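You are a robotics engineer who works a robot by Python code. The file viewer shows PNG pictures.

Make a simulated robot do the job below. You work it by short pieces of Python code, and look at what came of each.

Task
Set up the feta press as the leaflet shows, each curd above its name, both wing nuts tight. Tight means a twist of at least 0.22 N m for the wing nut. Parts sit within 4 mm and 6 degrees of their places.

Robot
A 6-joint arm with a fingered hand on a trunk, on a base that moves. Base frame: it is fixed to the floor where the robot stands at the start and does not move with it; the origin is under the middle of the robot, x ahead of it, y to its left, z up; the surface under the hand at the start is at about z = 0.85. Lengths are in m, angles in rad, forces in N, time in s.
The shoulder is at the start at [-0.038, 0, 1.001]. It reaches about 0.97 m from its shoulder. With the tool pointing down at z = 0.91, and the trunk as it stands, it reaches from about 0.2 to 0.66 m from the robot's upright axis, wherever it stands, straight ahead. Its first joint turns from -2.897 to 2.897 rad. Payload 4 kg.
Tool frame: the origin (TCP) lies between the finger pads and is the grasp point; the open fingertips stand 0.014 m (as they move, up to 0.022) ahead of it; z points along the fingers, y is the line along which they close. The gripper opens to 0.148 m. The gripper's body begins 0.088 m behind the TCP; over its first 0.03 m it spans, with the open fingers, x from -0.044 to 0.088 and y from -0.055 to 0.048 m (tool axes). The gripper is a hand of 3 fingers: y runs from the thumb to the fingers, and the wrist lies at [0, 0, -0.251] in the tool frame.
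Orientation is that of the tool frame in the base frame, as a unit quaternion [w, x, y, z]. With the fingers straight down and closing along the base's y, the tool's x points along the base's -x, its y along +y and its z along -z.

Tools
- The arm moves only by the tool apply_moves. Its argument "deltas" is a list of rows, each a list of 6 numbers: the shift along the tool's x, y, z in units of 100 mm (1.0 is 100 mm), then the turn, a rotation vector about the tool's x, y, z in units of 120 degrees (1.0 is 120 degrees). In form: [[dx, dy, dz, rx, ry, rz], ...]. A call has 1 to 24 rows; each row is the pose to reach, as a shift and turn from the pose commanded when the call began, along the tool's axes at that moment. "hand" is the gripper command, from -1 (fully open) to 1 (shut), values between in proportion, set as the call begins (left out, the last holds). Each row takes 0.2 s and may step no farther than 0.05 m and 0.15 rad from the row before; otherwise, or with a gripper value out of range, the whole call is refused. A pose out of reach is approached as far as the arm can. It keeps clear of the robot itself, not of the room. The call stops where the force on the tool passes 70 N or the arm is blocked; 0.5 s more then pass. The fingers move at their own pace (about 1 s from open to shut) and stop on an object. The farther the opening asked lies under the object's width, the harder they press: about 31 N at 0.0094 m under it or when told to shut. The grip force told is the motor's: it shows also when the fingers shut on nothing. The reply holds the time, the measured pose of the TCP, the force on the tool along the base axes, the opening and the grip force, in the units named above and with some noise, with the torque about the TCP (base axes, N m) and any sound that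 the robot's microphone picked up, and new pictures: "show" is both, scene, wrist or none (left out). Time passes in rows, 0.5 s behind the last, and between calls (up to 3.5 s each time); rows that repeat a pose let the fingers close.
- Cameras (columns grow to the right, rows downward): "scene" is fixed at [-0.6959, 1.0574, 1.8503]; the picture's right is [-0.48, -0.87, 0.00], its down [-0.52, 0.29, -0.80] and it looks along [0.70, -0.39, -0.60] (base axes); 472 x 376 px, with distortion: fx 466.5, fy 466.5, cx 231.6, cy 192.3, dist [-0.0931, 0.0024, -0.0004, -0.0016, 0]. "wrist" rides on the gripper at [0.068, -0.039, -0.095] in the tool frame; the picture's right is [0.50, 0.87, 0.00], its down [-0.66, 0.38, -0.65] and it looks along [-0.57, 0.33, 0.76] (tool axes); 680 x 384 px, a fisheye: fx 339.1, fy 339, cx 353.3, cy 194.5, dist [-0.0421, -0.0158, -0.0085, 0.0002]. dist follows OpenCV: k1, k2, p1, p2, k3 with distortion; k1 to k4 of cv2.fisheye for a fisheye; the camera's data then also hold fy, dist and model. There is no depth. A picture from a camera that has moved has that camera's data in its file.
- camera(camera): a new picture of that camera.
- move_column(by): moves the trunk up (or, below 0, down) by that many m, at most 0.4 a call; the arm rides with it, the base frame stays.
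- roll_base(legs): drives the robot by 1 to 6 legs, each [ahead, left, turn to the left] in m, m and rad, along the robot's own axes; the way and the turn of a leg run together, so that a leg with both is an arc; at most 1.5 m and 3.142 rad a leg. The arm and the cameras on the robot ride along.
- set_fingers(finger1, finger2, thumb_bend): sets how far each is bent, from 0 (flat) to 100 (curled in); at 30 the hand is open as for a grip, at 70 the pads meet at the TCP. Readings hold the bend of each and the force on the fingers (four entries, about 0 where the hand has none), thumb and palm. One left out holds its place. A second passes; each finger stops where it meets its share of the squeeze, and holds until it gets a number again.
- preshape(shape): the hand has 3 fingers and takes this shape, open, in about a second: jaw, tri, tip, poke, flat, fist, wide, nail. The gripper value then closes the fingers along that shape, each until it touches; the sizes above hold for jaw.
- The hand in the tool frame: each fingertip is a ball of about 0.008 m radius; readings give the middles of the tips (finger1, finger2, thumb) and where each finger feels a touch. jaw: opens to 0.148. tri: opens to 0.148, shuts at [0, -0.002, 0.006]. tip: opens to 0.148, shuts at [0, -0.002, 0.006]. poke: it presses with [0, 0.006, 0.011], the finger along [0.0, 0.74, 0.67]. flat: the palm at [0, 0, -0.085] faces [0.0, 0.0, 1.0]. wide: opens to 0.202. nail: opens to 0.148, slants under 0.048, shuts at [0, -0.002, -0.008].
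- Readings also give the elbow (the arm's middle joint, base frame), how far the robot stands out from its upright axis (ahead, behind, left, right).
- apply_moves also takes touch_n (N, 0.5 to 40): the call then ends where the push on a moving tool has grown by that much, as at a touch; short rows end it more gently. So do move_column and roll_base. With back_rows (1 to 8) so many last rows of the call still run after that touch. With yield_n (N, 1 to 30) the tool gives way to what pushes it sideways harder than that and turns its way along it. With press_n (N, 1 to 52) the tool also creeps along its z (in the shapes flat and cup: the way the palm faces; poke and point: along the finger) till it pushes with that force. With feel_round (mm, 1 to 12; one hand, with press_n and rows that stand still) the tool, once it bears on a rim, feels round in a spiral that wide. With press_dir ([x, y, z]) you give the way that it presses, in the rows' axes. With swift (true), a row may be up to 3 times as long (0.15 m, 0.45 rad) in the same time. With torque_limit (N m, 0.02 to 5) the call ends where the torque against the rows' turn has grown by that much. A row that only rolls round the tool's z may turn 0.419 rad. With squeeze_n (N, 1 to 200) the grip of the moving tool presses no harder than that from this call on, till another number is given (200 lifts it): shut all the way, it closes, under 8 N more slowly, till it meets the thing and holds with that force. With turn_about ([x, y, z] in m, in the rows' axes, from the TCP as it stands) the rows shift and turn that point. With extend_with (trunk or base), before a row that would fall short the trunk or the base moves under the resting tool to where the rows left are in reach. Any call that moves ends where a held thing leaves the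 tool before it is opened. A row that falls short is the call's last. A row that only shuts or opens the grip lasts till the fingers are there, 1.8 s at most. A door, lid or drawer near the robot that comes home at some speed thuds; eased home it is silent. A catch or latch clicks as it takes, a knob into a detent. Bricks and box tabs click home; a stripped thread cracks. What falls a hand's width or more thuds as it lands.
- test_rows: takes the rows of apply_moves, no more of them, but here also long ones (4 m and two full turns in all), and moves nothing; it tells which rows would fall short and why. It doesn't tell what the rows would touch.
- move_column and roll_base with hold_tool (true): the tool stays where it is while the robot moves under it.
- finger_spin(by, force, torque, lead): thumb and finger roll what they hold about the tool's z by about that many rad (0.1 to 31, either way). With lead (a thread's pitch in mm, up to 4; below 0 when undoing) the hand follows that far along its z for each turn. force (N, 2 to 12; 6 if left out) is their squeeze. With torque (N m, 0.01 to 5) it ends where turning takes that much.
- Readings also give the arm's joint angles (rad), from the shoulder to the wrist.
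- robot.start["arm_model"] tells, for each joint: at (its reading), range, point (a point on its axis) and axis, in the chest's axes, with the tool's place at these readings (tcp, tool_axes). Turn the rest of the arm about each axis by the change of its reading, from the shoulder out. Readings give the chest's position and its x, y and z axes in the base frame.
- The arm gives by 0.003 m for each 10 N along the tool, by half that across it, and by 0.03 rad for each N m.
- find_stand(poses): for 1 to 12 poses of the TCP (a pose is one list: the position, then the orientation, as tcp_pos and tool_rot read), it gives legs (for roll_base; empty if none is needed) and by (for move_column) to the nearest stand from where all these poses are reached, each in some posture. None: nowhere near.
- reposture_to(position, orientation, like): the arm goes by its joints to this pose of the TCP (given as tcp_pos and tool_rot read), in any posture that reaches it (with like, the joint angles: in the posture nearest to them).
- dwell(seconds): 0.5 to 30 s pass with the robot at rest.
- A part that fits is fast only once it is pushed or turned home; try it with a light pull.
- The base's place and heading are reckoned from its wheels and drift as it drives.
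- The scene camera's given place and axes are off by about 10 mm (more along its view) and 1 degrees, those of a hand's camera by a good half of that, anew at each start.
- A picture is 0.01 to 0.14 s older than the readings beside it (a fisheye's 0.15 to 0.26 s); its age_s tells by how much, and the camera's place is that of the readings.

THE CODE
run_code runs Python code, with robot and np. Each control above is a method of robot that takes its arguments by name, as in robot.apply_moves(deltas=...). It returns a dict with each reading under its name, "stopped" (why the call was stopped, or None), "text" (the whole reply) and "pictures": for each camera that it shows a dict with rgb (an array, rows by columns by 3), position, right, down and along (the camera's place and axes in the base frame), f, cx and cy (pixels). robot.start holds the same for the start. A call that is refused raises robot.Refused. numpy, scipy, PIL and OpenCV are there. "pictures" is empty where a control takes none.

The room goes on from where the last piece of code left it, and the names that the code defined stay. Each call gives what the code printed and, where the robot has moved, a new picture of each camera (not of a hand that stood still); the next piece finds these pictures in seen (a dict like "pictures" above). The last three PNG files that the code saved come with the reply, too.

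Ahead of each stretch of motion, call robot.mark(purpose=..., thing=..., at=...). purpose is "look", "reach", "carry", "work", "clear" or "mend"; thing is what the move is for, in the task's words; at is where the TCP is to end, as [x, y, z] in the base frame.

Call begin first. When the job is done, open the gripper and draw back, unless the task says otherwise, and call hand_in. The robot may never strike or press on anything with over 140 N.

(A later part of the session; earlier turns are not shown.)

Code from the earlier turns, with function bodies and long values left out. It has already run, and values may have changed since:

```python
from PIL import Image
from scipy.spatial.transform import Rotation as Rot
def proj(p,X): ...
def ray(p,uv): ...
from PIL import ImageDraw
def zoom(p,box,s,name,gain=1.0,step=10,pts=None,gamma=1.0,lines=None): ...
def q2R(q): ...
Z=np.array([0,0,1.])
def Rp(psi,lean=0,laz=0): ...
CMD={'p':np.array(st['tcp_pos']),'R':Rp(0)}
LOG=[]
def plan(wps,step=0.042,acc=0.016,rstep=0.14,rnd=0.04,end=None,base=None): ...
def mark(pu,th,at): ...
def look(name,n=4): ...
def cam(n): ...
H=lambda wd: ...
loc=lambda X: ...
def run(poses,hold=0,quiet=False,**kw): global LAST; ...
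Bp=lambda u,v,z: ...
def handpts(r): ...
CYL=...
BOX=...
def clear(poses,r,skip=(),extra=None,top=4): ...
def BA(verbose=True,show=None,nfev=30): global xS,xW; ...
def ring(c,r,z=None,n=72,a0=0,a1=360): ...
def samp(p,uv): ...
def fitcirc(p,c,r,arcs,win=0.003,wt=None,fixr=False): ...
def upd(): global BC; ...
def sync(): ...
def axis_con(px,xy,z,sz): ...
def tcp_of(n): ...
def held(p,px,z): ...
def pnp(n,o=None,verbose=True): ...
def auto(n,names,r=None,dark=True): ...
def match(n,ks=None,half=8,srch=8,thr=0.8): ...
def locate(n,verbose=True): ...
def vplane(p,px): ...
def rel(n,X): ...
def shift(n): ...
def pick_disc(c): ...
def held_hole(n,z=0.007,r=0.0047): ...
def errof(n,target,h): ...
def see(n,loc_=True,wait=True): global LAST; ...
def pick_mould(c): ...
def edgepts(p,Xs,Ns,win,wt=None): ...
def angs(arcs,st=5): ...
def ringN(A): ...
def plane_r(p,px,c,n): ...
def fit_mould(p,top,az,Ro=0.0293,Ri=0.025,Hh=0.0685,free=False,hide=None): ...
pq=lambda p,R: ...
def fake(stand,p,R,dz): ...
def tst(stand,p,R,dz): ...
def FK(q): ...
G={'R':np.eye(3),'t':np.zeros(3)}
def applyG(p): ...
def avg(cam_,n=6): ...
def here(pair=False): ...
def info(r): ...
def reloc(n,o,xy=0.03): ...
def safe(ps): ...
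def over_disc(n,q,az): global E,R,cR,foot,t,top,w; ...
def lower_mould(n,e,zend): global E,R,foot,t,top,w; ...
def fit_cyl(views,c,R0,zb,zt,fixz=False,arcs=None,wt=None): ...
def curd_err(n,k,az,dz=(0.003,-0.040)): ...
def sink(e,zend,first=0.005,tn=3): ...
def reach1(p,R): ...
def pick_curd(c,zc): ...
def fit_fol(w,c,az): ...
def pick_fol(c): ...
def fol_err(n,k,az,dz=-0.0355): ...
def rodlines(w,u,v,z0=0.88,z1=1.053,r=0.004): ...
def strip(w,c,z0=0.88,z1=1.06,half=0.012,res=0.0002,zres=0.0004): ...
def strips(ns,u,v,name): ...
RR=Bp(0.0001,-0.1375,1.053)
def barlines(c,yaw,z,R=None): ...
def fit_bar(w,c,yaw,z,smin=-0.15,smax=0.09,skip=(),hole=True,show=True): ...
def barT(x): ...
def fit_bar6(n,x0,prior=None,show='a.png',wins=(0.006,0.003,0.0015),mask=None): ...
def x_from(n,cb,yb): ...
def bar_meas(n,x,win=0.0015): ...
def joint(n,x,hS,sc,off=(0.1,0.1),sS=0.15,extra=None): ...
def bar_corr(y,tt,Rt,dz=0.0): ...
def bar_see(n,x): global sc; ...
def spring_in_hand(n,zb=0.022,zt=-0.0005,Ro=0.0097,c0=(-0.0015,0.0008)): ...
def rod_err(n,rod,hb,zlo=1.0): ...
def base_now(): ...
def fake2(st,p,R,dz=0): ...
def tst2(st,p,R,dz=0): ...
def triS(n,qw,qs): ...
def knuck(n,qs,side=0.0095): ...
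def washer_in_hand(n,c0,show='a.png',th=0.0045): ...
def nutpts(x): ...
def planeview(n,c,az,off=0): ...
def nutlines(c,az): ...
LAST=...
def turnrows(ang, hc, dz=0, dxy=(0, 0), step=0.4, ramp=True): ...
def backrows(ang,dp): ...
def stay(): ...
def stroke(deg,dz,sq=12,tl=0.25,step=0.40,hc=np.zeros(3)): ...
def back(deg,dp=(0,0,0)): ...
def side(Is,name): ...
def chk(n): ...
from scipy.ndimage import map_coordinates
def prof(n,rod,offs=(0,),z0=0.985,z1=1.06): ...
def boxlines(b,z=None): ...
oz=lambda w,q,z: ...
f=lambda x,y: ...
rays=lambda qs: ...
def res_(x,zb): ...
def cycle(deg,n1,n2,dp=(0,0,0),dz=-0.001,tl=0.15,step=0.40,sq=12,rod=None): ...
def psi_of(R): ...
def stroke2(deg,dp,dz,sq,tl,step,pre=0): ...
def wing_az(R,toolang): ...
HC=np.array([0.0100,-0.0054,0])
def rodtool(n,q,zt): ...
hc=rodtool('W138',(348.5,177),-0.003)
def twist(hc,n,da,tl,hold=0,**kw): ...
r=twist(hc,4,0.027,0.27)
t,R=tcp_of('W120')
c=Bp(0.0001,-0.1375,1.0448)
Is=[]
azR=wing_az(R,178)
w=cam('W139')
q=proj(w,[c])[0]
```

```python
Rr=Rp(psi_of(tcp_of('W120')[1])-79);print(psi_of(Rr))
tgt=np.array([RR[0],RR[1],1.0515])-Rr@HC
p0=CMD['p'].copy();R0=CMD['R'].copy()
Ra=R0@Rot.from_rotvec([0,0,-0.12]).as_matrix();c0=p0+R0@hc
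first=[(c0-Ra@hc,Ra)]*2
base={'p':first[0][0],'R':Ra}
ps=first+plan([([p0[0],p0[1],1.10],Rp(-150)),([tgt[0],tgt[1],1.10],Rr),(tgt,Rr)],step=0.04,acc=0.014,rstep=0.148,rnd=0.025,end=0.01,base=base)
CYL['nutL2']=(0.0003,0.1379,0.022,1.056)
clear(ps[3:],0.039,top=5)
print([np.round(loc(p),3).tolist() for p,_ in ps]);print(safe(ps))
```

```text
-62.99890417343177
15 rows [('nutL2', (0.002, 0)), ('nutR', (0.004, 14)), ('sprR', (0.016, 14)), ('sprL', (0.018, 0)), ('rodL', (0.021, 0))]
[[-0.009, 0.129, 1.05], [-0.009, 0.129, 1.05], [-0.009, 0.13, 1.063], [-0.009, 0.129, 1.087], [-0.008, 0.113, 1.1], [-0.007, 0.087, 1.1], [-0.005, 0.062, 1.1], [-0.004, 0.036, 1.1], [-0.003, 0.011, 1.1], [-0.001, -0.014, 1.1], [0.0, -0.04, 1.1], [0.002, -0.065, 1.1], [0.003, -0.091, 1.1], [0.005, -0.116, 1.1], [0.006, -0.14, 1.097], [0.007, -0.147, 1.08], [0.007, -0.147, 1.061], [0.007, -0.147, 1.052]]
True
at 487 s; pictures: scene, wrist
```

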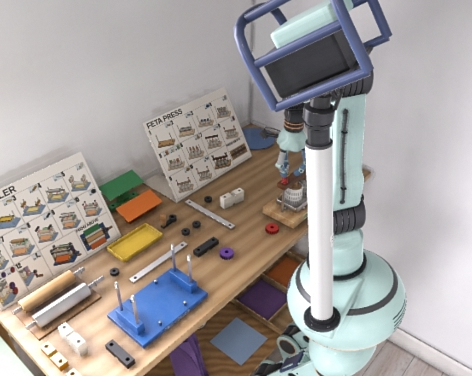

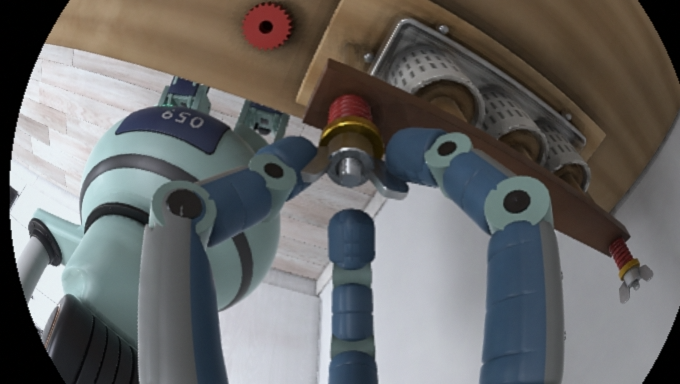

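```python
mark('reach','wing nut',tgt)
r=run(ps,hand=H(0.062))
see('W140');w=cam('W140');t,R=tcp_of('W140');print(loc(t),loc(CMD['p']),'rod in tool',R.T@(RR-t),R[:,2],LAST['mean force'],LAST['moment'])
c=Bp(0.0001,-0.1375,1.0452)
L=[proj(w,l) for l in nutlines(c,wing_az(R,102))]+[proj(w,ring(RR,0.013,1.0345)),proj(w,ring(RR,0.004,1.053)),proj(w,ring(RR,0.009,0.998))]
side([zoom(w,(285,70,420,230),5,None,lines=L),zoom(w,(285,70,420,230),5,None,step=0)],'a.png')
```

```text
t 491.0 stop: None | tcp [0.3924, 0.0485, 1.0521] d_mm [-5.3 -1.2  0.6] drot [ 0.0034 -0.0021 -0.0117] F [0.7, -0.1, 0.2] M [0.01, 0.0, -0.02] w 0.0617 gf 0.0 [0.0, 0.1, 0.0, 0.0, 0.1, 0.0]
few landmarks ['bFR']
pnp [-0.0001  0.0011 -0.0002  0.0009  0.0001 -0.0008] sd [0.0007 0.0009 0.001 ] {'bFR': (0.3, -0.4)}
[ 0.0012 -0.143   1.0528] [ 0.0067 -0.1468  1.0515] rod in tool [ 0.0056 -0.0005 -0.0002] [ 0.0008  0.0007 -1.0001] [-0.14, -0.23, -0.06] [-0.02, 0.0, -0.01]
at 492 s; pictures: scene, wrist, a.png
```

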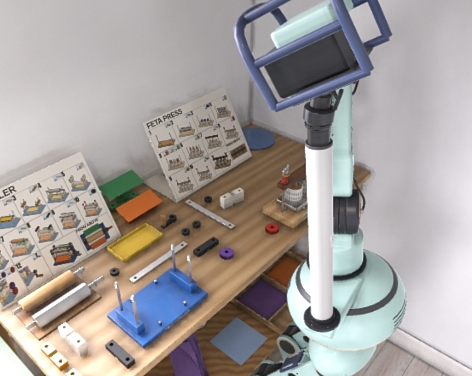

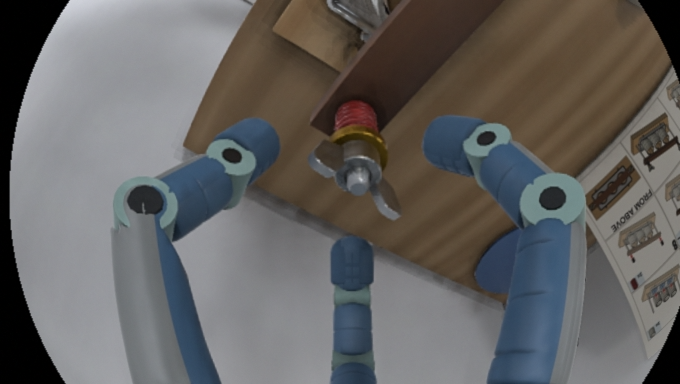

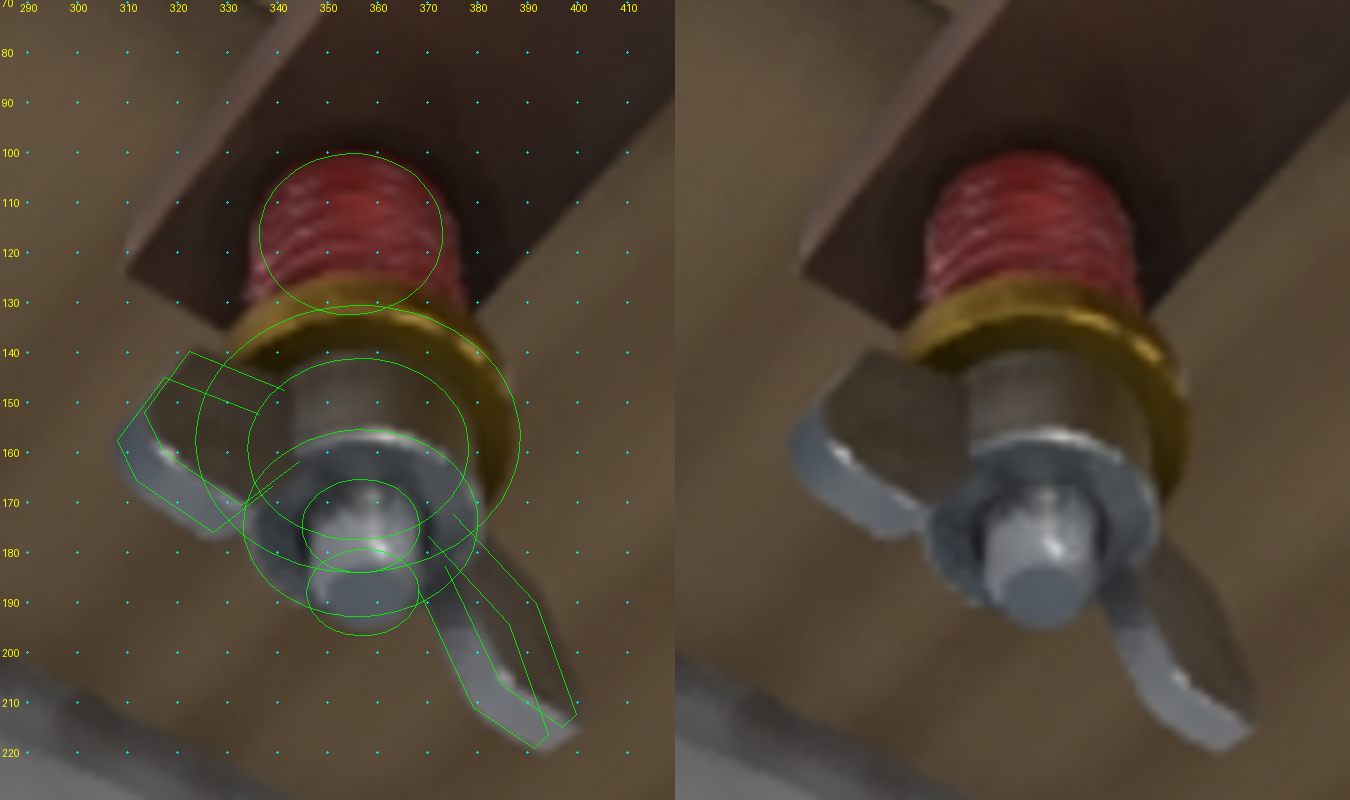

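```python
cur=rodtool('W140',(358,189),-0.0005);print(cur);cur[2]=0
R0=CMD['R'];R1=R0@Rot.from_rotvec([0,0,np.radians(3)]).as_matrix()
p1=CMD['p']+R0@cur-R1@HC-0.0015*Z
mark('work','wing nut',p1)
ps=plan([(p1,R1)],step=0.004,acc=0.004)
r=run(ps,hold=1,hand=H(0.0274),squeeze_n=25)
see('W141',wait=False);w=cam('W141');t,R=tcp_of('W141')
print(loc(t),'rod in tool',R.T@(RR-t),LAST['fingertips'])
L=[proj(w,l) for l in nutlines(c,wing_az(R,99))]+[proj(w,ring(RR,0.004,1.053))]
side([zoom(w,(285,90,420,230),5,None,lines=L),zoom(w,(285,90,420,230),5,None,step=0)],'a.png')
```

```text
[ 0.0057 -0.0002 -0.0005]
t 492.6 stop: None | tcp [0.3999, 0.0463, 1.0499] d_mm [-4.1 -1.4 -0.1] drot [ 0.0028  0.0006 -0.0071] F [-0.5, 2.7, -0.2] M [0.05, 0.01, 0.02] w 0.0267 gf 0.0 [2.4, 0.0, 0.1, 0.1, 1.1, 0.0]
    ['touch: [[0.0105, 0.0092, 0.0046], -, [0.0042, -0.0128, 0.0046]]']
few landmarks ['bFR']
pnp [ 0.0002  0.0003 -0.0001  0.0003 -0.0003 -0.0001] sd [0.0007 0.0007 0.001 ] {'bFR': (0.2, -0.0)}
[ 0.0069 -0.1468  1.051 ] rod in tool [ 0.0097 -0.0062 -0.002 ] [[0.0171, 0.0095, 0.0049], [-0.0163, 0.0096, 0.0047], [-0.0002, -0.0179, 0.0045]]
at 493 s; pictures: scene, wrist, a.png
```

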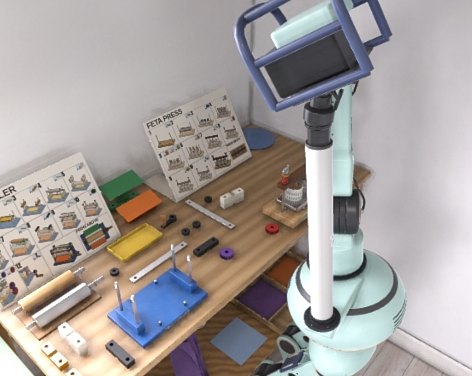

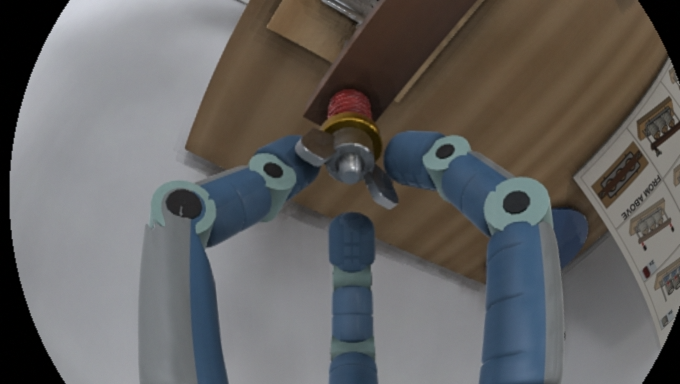

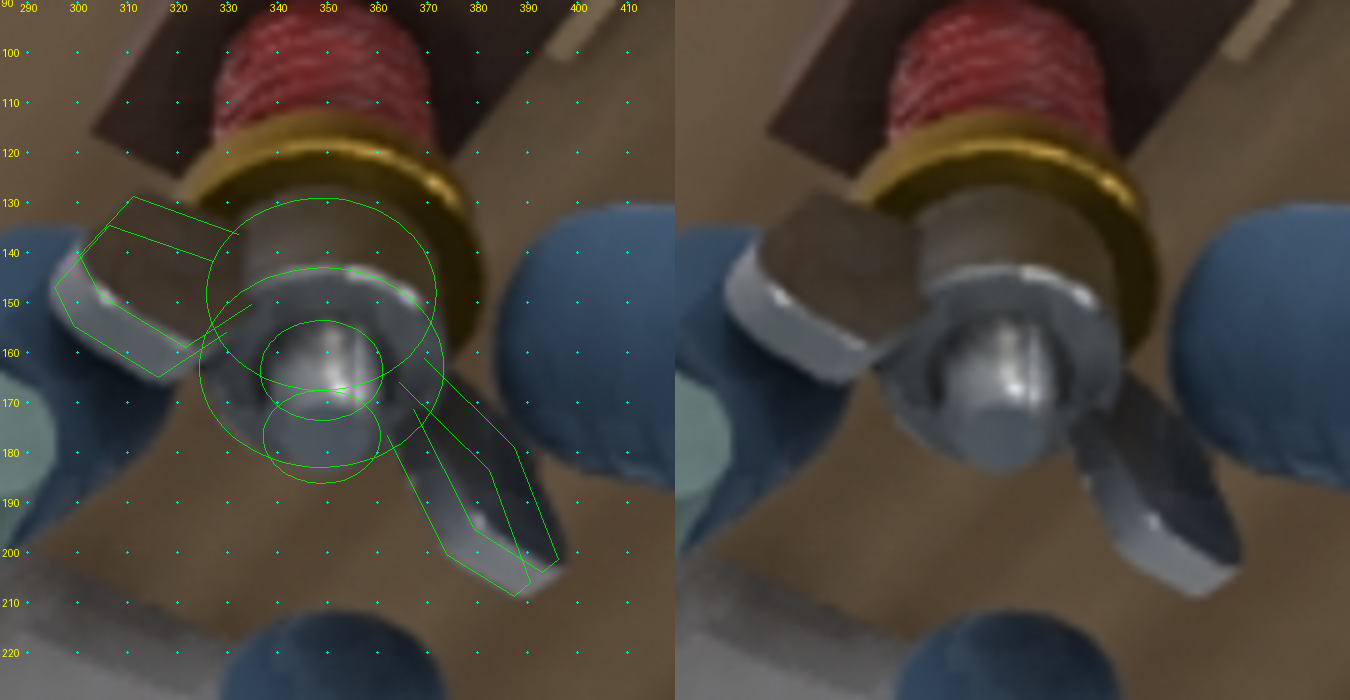

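```python
hc=rodtool('W141',(350,177),-0.002);print(hc);hc[2]=0
r=twist(hc,24,0.05,0.2,touch_n=12)
look('W142');zoom(cam('W142'),(285,90,420,230),5,'a.png')
```

```text
[ 0.01  -0.006 -0.002]
t 494.8 stop: stopped in row 9: the torque grew by the amount asked; the commanded pose is now the measured one | tcp [0.3965, 0.0444, 1.0501] d_mm [-4.6 -0.4  0.1] drot [ 0.0071 -0.0012 -0.0094] F [-0.1, 1.2, 0.1] M [0.01, 0.02, 0.22] w 0.0277 gf 0.1 [5.7, 0.1, 0.0, 0.0, 4.2, 0.1]
    ['touch: [[0.0159, 0.0111, 0.0056], -, [0.0053, -0.0259, 0.0061]]']
turned deg 19.42326925493491 M about rod 0.22687305968364363 tips [[0.0217, 0.0108, 0.0068], [-0.0189, 0.0106, 0.0067], [-0.0001, -0.0216, 0.0062]]
at 495 s; pictures: scene, wrist, a.png
```

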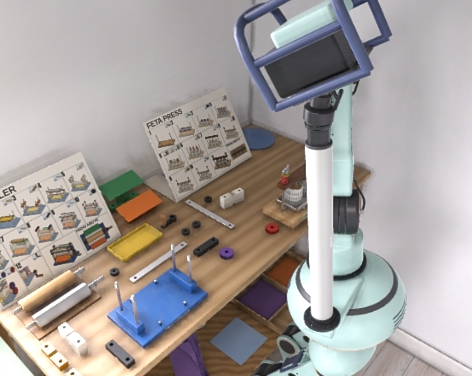

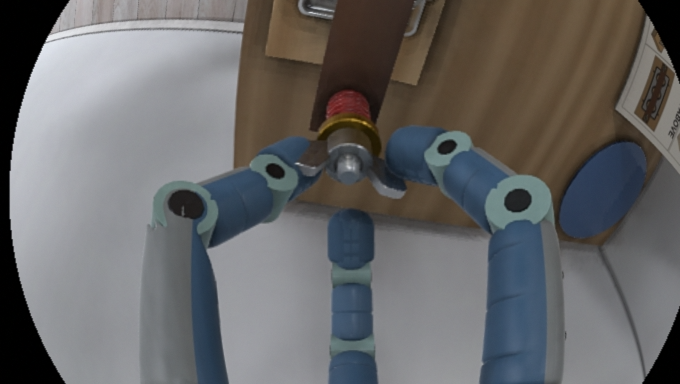

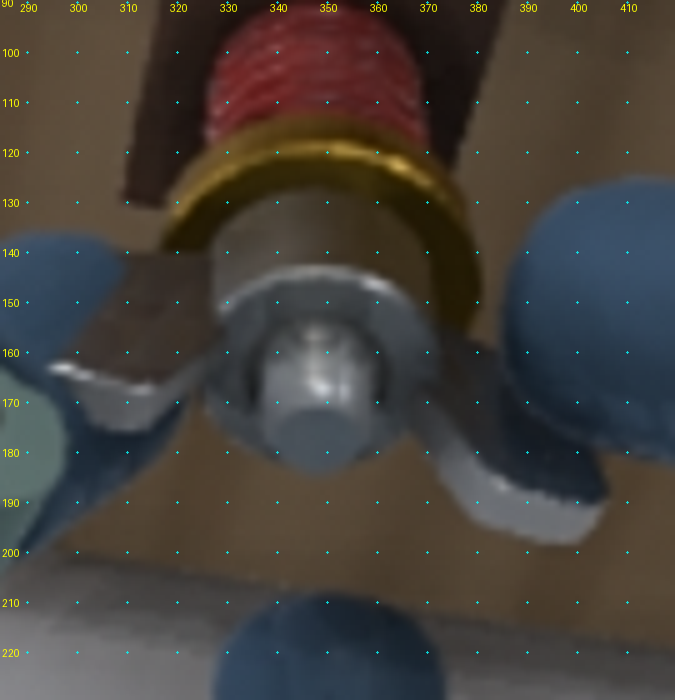

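```python
hc=rodtool('W142',(348,177.5),-0.003);hc[2]=0
r=twist(hc,2,0.018,0.3,hold=1)
print(r['text'])
look('W143');zoom(cam('W143'),(285,90,420,230),5,'a.png')
```

```text
t 495.9 stop: None | tcp [0.396, 0.0446, 1.0501] d_mm [-0.2  0.4  0. ] drot [0.0042 0.0013 0.0034] F [-0.3, 5.0, 0.6] M [0.06, 0.04, 0.21] w 0.0284 gf 0.1 [8.7, 0.0, 0.0, 0.1, 3.7, 0.1]
    ['touch: [[0.0162, 0.0118, 0.0065], -, [0.0032, -0.0279, -0.0042]]']
turned deg 1.8907607239317183 M about rod 0.2424209776879826 tips [[0.0207, 0.0113, 0.0073], [-0.0197, 0.0115, 0.005], [-0.0004, -0.0215, 0.0062]]
t: 495.9
tcp_pos: [0.3937, 0.0562, 1.0501]
tool_rot: [-0.004, 0.698, 0.716, 0.004]
wrist_force: [-0.3, 5.0, 0.6]
moment: [0.06, 0.04, 0.21]
width: 0.0284
finger_force: 0.1
shape: jaw
bend: [61.0, 63.0, 62.0]
finger forces: [8.7, 0.0, 0.0, 0.1, 3.7, 0.1]
fingertips: [[0.0207, 0.0113, 0.0073], [-0.0197, 0.0115, 0.005], [-0.0004, -0.0215, 0.0062]]
touch: [[0.0162, 0.0118, 0.0065], -, [0.0032, -0.0279, -0.0042]]
joint angles: [1.225, 0.384, 0.0, 1.632, 0.164, 1.089, -0.831]
elbow: [0.167, 0.2808, 1.4271]
joints allow a turn about the tool's z of: [3.84, -2.094]
trunk travel left (down, up): [-0.26, 0.057]
robot x, y, heading: [0.0185, 0.3882, 0.488]
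stands out: [0.26, 0.287, 0.33, 0.535]
chest position: [-0.0345, 0.3629, 1.1126]
chest axes: [[0.8713, 0.4682, -0.1469], [-0.4734, 0.8808, -0.0005], [0.1291, 0.07, 0.9892]]
at 496 s; pictures: scene, wrist, a.png
```

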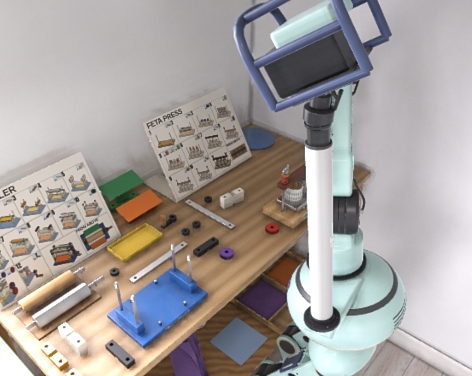

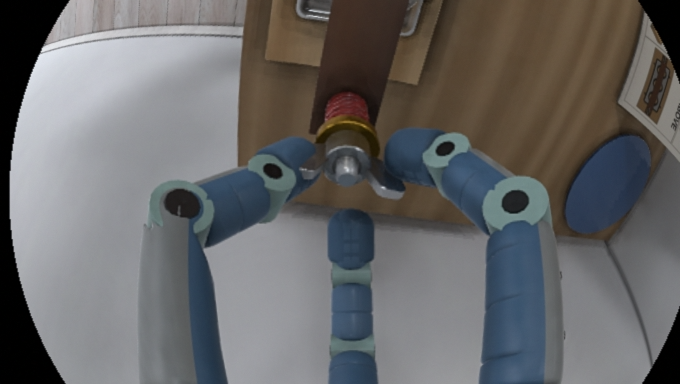

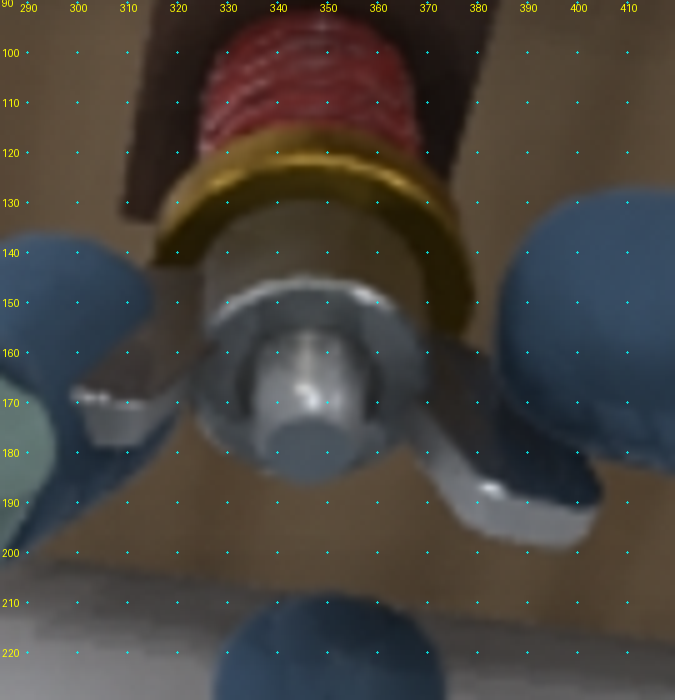

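```python
hc=rodtool('W143',(346,179.5),-0.003);print(hc);hc[2]=0
c0=CMD['p']+CMD['R']@hc;R0=CMD['R'].copy();ps=[]
for i in (1,2,3):
    R=R0@Rot.from_rotvec([0,0,0.015*i]).as_matrix();ps.append((c0-R@hc+R0@np.array([0.0002*i,0,0]),R))
r=run(ps,hold=1,torque_limit=0.22)
if r['stopped']: CMD['R']=G['R']@q2R(r['tool_rot']);CMD['p']=G['R']@np.array(r['tcp_pos'])+G['t']
Rm=q2R(r['tool_rot']);print('M about rod',(np.array(r['moment'])+np.cross(-Rm@hc,np.array(r['wrist_force'])))[2]);print(r['text'])
look('W144');zoom(cam('W144'),(285,90,420,230),5,'a.png')
```

```text
[ 0.009 -0.007 -0.003]
t 496.9 stop: None | tcp [0.3944, 0.0447, 1.0502] d_mm [-1.4  0.2  0.1] drot [-0.      0.0053  0.0089] F [-1.4, 3.8, -1.9] M [0.04, 0.03, 0.26] w 0.0268 gf 0.0 [10.2, 0.0, 0.0, 0.0, 6.3, 0.1]
    ['touch: [[0.015, 0.0111, 0.0059], -, [0.0027, -0.0283, -0.0047]]']
M about rod 0.2733046633430642
t: 496.9
tcp_pos: [0.3921, 0.0563, 1.0502]
tool_rot: [-0.004, 0.712, 0.702, 0.001]
wrist_force: [-1.4, 3.8, -1.9]
moment: [0.04, 0.03, 0.26]
width: 0.0268
finger_force: 0.0
shape: jaw
bend: [62.0, 63.0, 63.0]
finger forces: [10.2, 0.0, 0.0, 0.0, 6.3, 0.1]
fingertips: [[0.0198, 0.0104, 0.0061], [-0.0197, 0.0115, 0.005], [-0.0004, -0.0215, 0.0062]]
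touch: [[0.015, 0.0111, 0.0059], -, [0.0027, -0.0283, -0.0047]]
joint angles: [1.223, 0.382, 0.0, 1.634, 0.161, 1.089, -0.789]
elbow: [0.1653, 0.283, 1.4302]
joints allow a turn about the tool's z of: [3.665, -2.094]
trunk travel left (down, up): [-0.26, 0.057]
robot x, y, heading: [0.0185, 0.3882, 0.488]
stands out: [0.26, 0.288, 0.33, 0.534]
chest position: [-0.0346, 0.3628, 1.1126]
chest axes: [[0.8713, 0.4682, -0.1468], [-0.4734, 0.8809, -0.0004], [0.1291, 0.0698, 0.9892]]
at 497 s; pictures: scene, wrist, a.png
```

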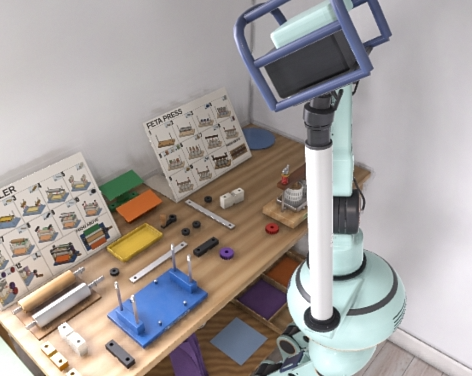

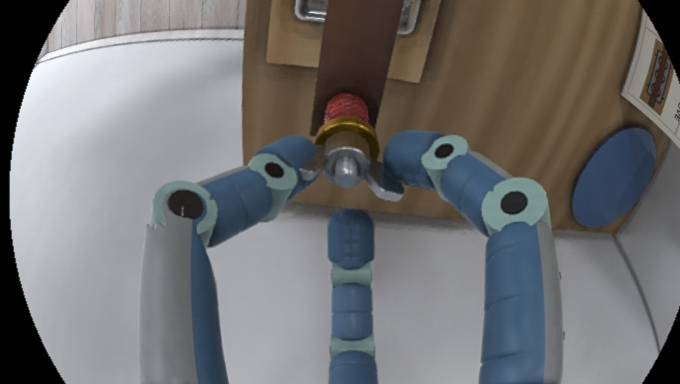

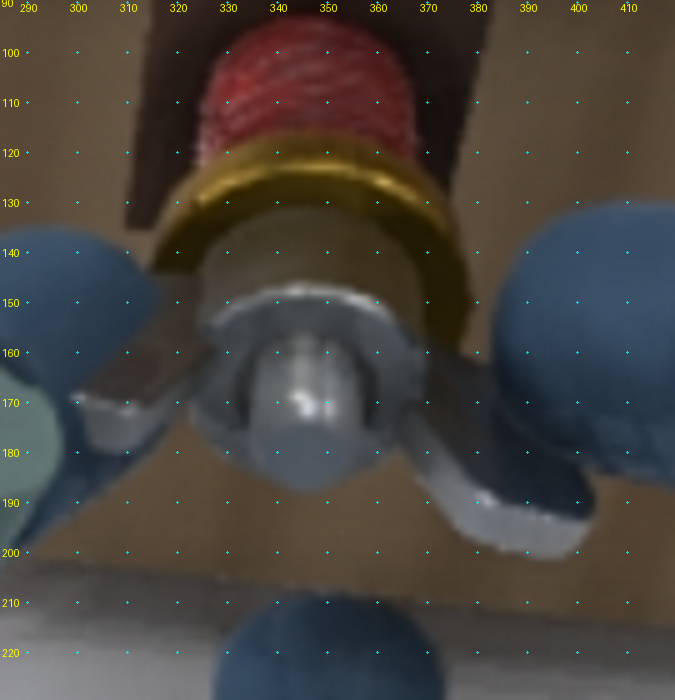

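```python
hc=rodtool('W144',(346,181),-0.003);print(hc);hc[2]=0
r=twist(hc,8,0.02,0.12,hold=1)
print(r['text'])
look('W145');zoom(cam('W145'),(285,90,420,230),5,'a.png')
```

```text
[ 0.0085 -0.0067 -0.003 ]
t 499.2 stop: None | tcp [0.3937, 0.0438, 1.0493] d_mm [-0.6  0.3 -0.8] drot [ 0.0026 -0.0011  0.006 ] F [-0.2, 2.6, -0.7] M [0.05, -0.01, 0.16] w 0.0266 gf 3.2 [6.4, 0.0, 0.0, 0.0, 5.4, 0.0]
    ['touch: [[0.0148, 0.0098, 0.007], -, [0.0032, -0.0248, -0.0025]]']
turned deg 8.880845824527762 M about rod 0.1713161865607508 tips [[0.021, 0.0089, 0.0068], [-0.0106, 0.0055, 0.0023], [0.0001, -0.0189, 0.0053]]
t: 499.2
tcp_pos: [0.3914, 0.0554, 1.0493]
tool_rot: [-0.003, 0.767, 0.642, 0.004]
wrist_force: [-0.2, 2.6, -0.7]
moment: [0.05, -0.01, 0.16]
width: 0.0266
finger_force: 3.2
shape: jaw
bend: [62.0, 70.0, 63.0]
finger forces: [6.4, 0.0, 0.0, 0.0, 5.4, 0.0]
fingertips: [[0.021, 0.0089, 0.0068], [-0.0106, 0.0055, 0.0023], [0.0001, -0.0189, 0.0053]]
touch: [[0.0148, 0.0098, 0.007], -, [0.0032, -0.0248, -0.0025]]
joint angles: [1.229, 0.38, 0.0, 1.637, 0.166, 1.084, -0.634]
elbow: [0.1624, 0.2801, 1.4277]
joints allow a turn about the tool's z of: [3.491, -2.269]
trunk travel left (down, up): [-0.26, 0.057]
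robot x, y, heading: [0.0185, 0.3882, 0.486]
stands out: [0.26, 0.288, 0.329, 0.531]
chest position: [-0.0346, 0.3625, 1.1126]
chest axes: [[0.8714, 0.4681, -0.1467], [-0.4733, 0.8809, -0.0002], [0.1291, 0.0696, 0.9892]]
at 499 s; pictures: scene, wrist, a.png
```

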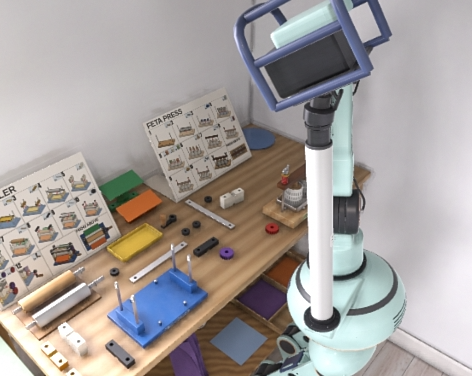

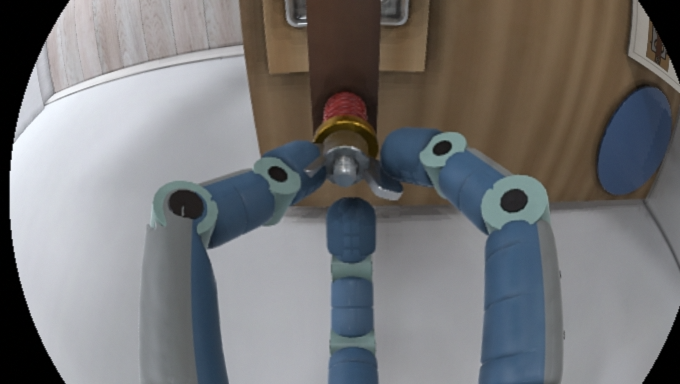

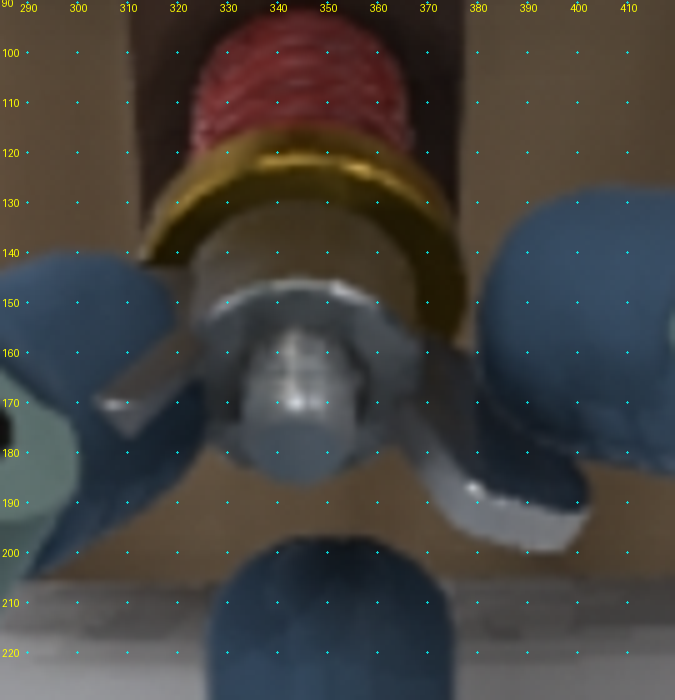

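```python
def fitwing(n,rodpx,tips,hub=1.0452):
    w=cam(n);t,R=tcp_of(n)
    c=oz(w,rodpx,1.053)
    P=[oz(w,q,hub+0.0098) for q in tips]
    d=P[1]-P[0];return np.degrees(np.arctan2(d[1],d[0]))%180,np.linalg.norm(d),[np.degrees(np.arctan2(*(p-c)[[1,0]]))%180 for p in P]
Is=[]
for n,rp in (('W141',(350,177)),('W142',(348,177.5)),('W143',(346,179.5)),('W144',(346,181)),('W145',(344.5,180))):
    w=cam(n);t,R=tcp_of(n)
    zt=1.053;c=oz(w,rp,zt)
    # top view of the wing-top plane, world axes
    g=np.arange(-0.026,0.026,0.0002);X,Y=np.meshgrid(g,-g)
    P=np.stack([c[0]+X,c[1]+Y,np.full_like(X,1.0545)],-1).reshape(-1,3);q=np.array(proj(w,P))
    S=np.stack([map_coordinates(w['rgb'][...,k].astype(float),[q[:,1],q[:,0]],order=3) for k in range(3)],-1).reshape(len(g),len(g),3)
    I=Image.fromarray(np.clip(S*1.5,0,255).astype(np.uint8));d=ImageDraw.Draw(I)
    for a in (15,5,-5): d.line([130-128*np.cos(np.radians(a)),130+128*np.sin(np.radians(a)),130+128*np.cos(np.radians(a)),130-128*np.sin(np.radians(a))],fill=(0,255,0))
    Is.append(I);print(n,loc(c),psi_of(R))
side(Is,'a.png')
w=cam('W145')
zoom(w,(200,0,500,150),4,'b.png',step=0,lines=[proj(w,boxlines(BOX['board'])),proj(w,boxlines(BOX['bar'],0.998))])
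```

```text
W141 [ 0.0004 -0.1373  1.053 ] -66.66695310497941
W142 [-0.0003 -0.1381  1.053 ] -86.61078845797947
W143 [ 0.0007 -0.1382  1.053 ] -88.62518690506097
W144 [-0.0008 -0.1397  1.053 ] -90.92023850705058
W145 [ 0.0008 -0.1378  1.053 ] -100.20147069951423
at 499 s; pictures: a.png, b.png
```

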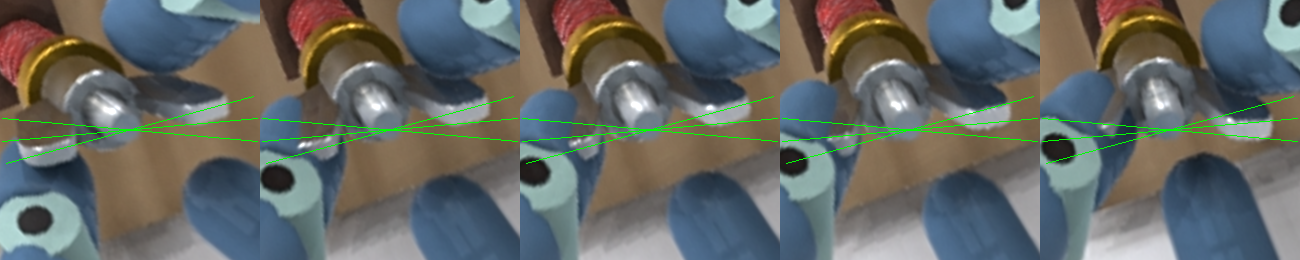

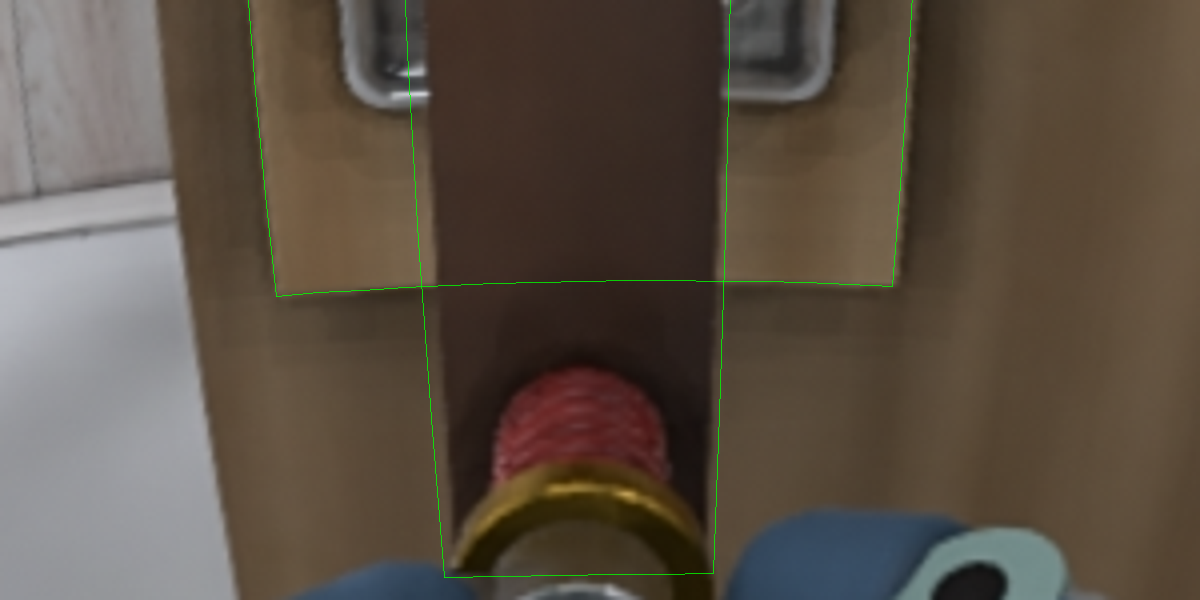

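```python
print([l for t_ in LOG[-10:] for l in t_.split('\n') if any(k in l.lower() for k in ('sound','heard','crack','click','thud','micro'))])
hc=rodtool('W145',(344.5,180),-0.0035);print(hc);hc[2]=0
r=twist(hc,20,0.03,0.24,touch_n=12)
print(r['text'])
look('W146');zoom(cam('W146'),(285,90,420,230),5,'a.png')
```

```text
[]
[ 0.0089 -0.0075 -0.0035]
t 504.0 stop: stopped in row 14: the torque grew by the amount asked; the commanded pose is now the measured one | tcp [0.3907, 0.0386, 1.0493] d_mm [ 0.3 -3.5 -0.8] drot [ 0.0048 -0.0036  0.0122] F [-1.3, -2.7, -0.6] M [0.06, -0.04, 0.26] w 0.028 gf 1.7 [5.2, 0.0, 0.0, 0.0, 9.3, 0.1]
    ['touch: [[0.0199, 0.0087, 0.0063], -, [0.0038, -0.027, -0.0036]]']
turned deg 19.652452372987238 M about rod 0.2397387087667987 tips [[0.0249, 0.0099, 0.0075], [-0.0157, 0.0101, 0.0055], [0.0001, -0.0189, 0.0053]]
t: 504.0
tcp_pos: [0.3883, 0.0502, 1.0493]
tool_rot: [-0.004, 0.868, 0.497, 0.005]
wrist_force: [-1.3, -2.7, -0.6]
moment: [0.06, -0.04, 0.26]
width: 0.028
finger_force: 1.7
shape: jaw
bend: [60.0, 64.0, 63.0]
finger forces: [5.2, 0.0, 0.0, 0.0, 9.3, 0.1]
fingertips: [[0.0249, 0.0099, 0.0075], [-0.0157, 0.0101, 0.0055], [0.0001, -0.0189, 0.0053]]
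touch: [[0.0199, 0.0087, 0.0063], -, [0.0038, -0.027, -0.0036]]
joint angles: [1.241, 0.377, 0.0, 1.644, 0.169, 1.084, -0.291]
elbow: [0.1621, 0.2814, 1.432]
joints allow a turn about the tool's z of: [3.142, -2.618]
trunk travel left (down, up): [-0.26, 0.057]
robot x, y, heading: [0.0185, 0.3882, 0.488]
stands out: [0.26, 0.288, 0.329, 0.531]
chest position: [-0.0336, 0.3605, 1.113]
chest axes: [[0.8713, 0.4683, -0.1463], [-0.4734, 0.8808, 0.0002], [0.129, 0.0691, 0.9892]]
stopped in row 14: the torque grew by the amount asked; the commanded pose is now the measured one
at 504 s; pictures: scene, wrist, a.png
```

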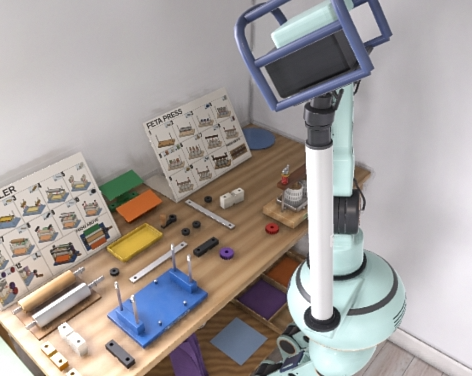

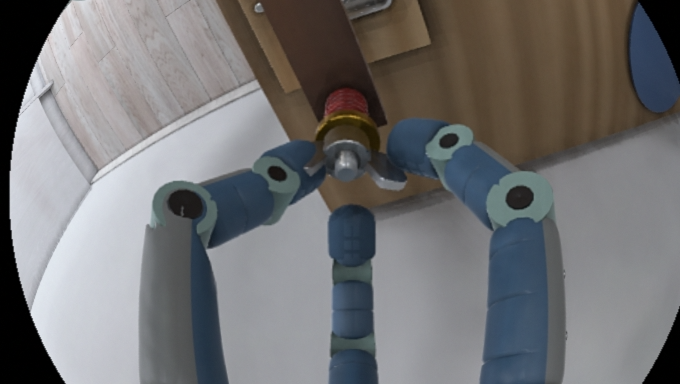

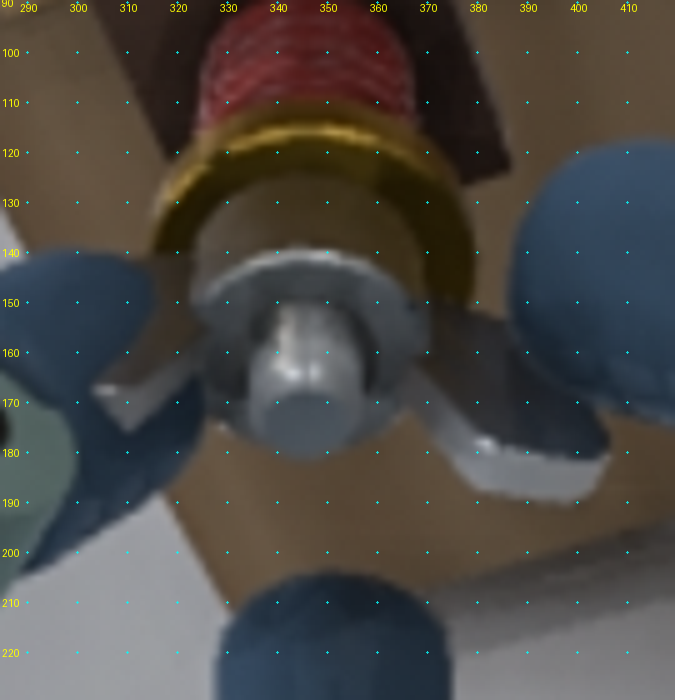

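```python
def topview(n,rp,angs,zp=1.0555,zt=1.053,s=0.00012):
    w=cam(n);t,R=tcp_of(n);c=oz(w,rp,t[2]+0.0028)
    g=np.arange(-0.024,0.024,s);X,Y=np.meshgrid(g,-g);m=len(g)/2
    P=np.stack([c[0]+X,c[1]+Y,np.full_like(X,c[2]+zp-zt)],-1).reshape(-1,3);q=np.array(proj(w,P))
    S=np.stack([map_coordinates(w['rgb'][...,k].astype(float),[q[:,1],q[:,0]],order=3) for k in range(3)],-1).reshape(len(g),len(g),3)
    I=Image.fromarray(np.clip(S*1.5,0,255).astype(np.uint8));d=ImageDraw.Draw(I)
    for a in angs: d.line([m-m*np.cos(np.radians(a)),m+m*np.sin(np.radians(a)),m+m*np.cos(np.radians(a)),m-m*np.sin(np.radians(a))],fill=(0,255,0))
    return I
a0=wing_az(tcp_of('W136')[1],100);print(a0,[psi_of(tcp_of(n)[1]) for n in ('W136','W137','W138','W139')])
side([topview(n,rp,(a0,a0-10)) for n,rp in (('W136',(361,185.3)),('W137',(352,177)),('W138',(348.5,177)),('W139',(349.5,180.3)))],'a.png')
side([topview(n,rp,(15,0,-15),zp=1.0547) for n,rp in (('W141',(350,177)),('W144',(346,181)),('W145',(344.5,180)),('W146',(345.5,174.5)))],'b.png')
```

```text
-60.46158790466599 [np.float64(-140.5780644500195), np.float64(-143.1882960636482), np.float64(-159.975576881654), np.float64(-164.89488453824936)]
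at 504 s; pictures: a.png, b.png
```

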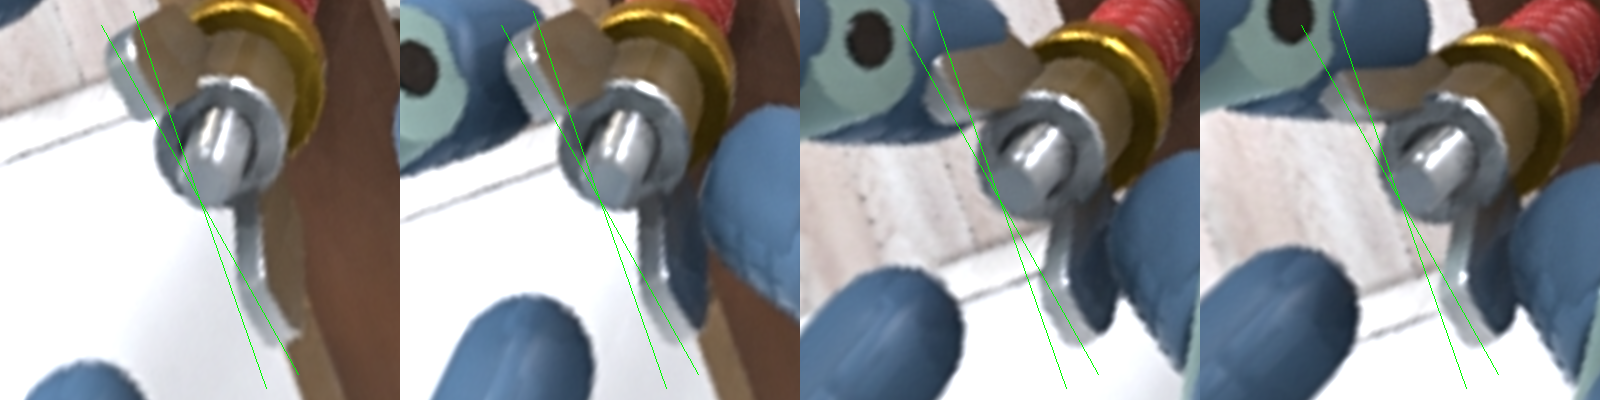

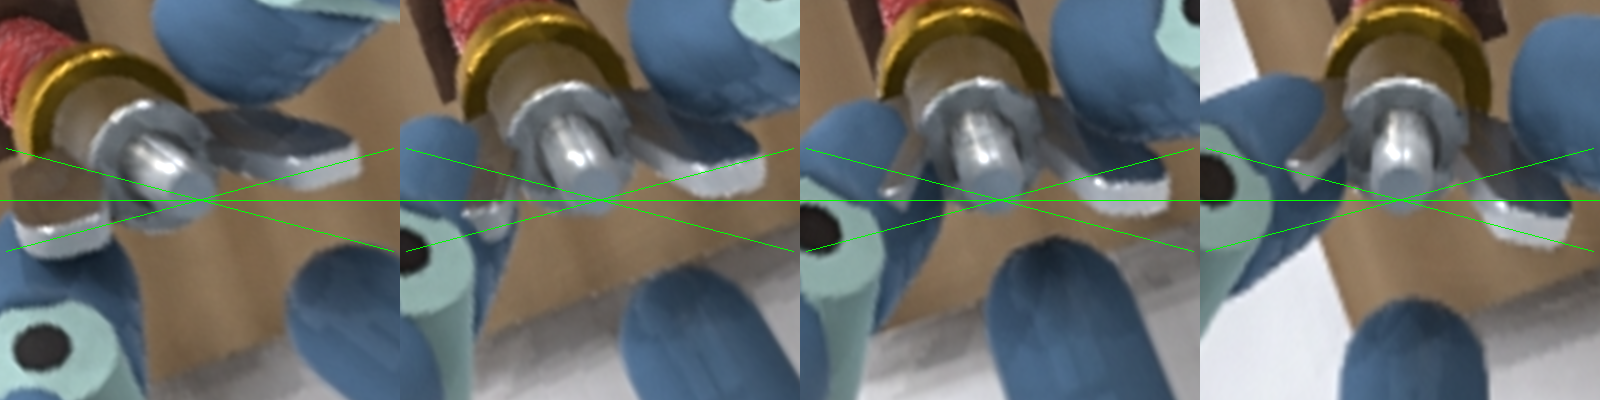

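```python
cur=rodtool('W146',(345.5,174.5),-0.0035);print(cur);cur[2]=0
R0=CMD['R'].copy();Rv=Rp(psi_of(R0)+20)
p1=CMD['p']+R0@cur-Rv@HC+0.0005*Z
ps=plan([(p1,Rv)],step=0.03,acc=0.03,rstep=0.12)
r=run(ps,hand=H(0.037))
look('W147');w=cam('W147');t,R=tcp_of('W147')
zoom(w,(285,90,420,230),5,'a.png',pts=proj(w,[t+R@(HC-0.003*Z)]),lines=[proj(w,l) for l in nutlines(t+R@(HC+0.0048*Z),wing_az(R,95))]);print(r['fingertips'])
```

```text
[ 0.0112 -0.0084 -0.0035]
t 505.0 stop: None | tcp [0.3912, 0.0432, 1.0504] d_mm [-1.4  1.6  0.4] drot [ 0.0002  0.0028 -0.006 ] F [0.0, 0.6, -0.7] M [-0.02, -0.01, -0.02] w 0.0365 gf 0.1 [0.1, 0.0, 0.1, 0.2, 0.1, 0.1]
[[0.0279, 0.0111, 0.0062], [-0.0199, 0.0119, 0.0041], [0.0002, -0.0249, 0.0033]]
at 505 s; pictures: scene, wrist, a.png
```

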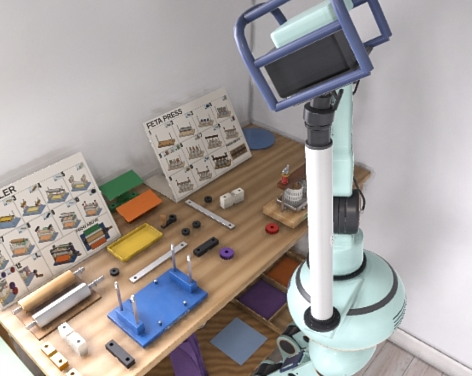

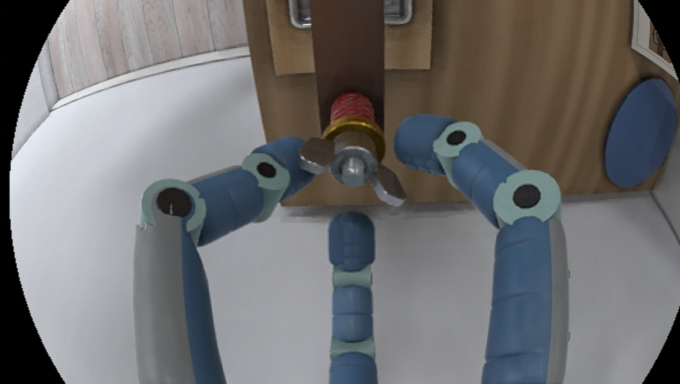

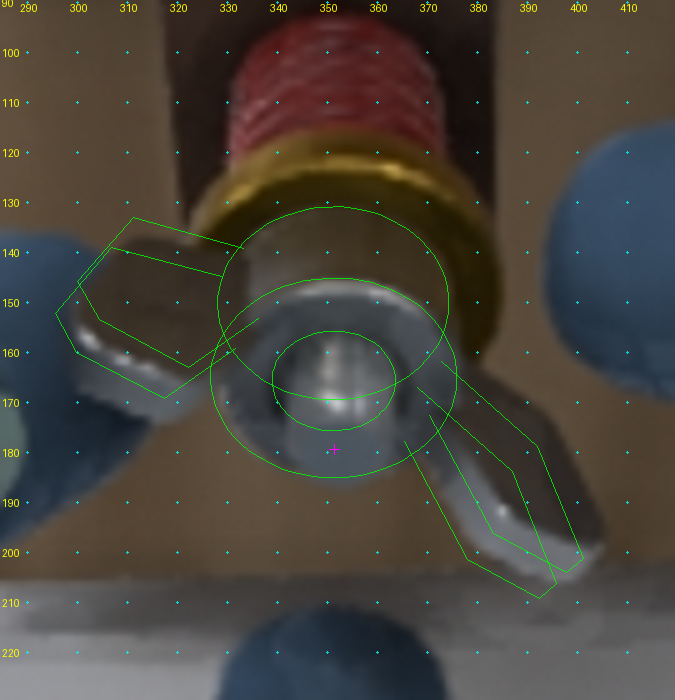

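```python
R0=CMD['R'].copy();c0=CMD['p']+R0@HC;R1=R0@Rot.from_rotvec([0,0,np.radians(-2)]).as_matrix()
r=run([(c0-R1@HC,R1)],hold=2,hand=H(0.0274));print(r['fingertips'],r['bend'])
look('W148');w=cam('W148');t,R=tcp_of('W148')
zoom(w,(285,90,420,230),5,'a.png',pts=proj(w,[t+R@(HC-0.003*Z)]))
```

```text
t 506.0 stop: None | tcp [0.3917, 0.0433, 1.0502] d_mm [-1.2  1.5  0.2] drot [ 0.0015  0.0013 -0.0112] F [0.3, 0.3, -0.7] M [-0.02, 0.0, -0.01] w 0.0258 gf 0.1 [0.2, 0.1, 0.0, 0.0, 0.1, 0.1]
    ['mean force: [0.1, 0.47, -0.06]']
[[0.019, 0.0104, 0.0057], [-0.0182, 0.0118, 0.006], [0.0002, -0.0208, 0.0059]] [62.0, 63.0, 63.0]
at 506 s; pictures: scene, wrist, a.png
```

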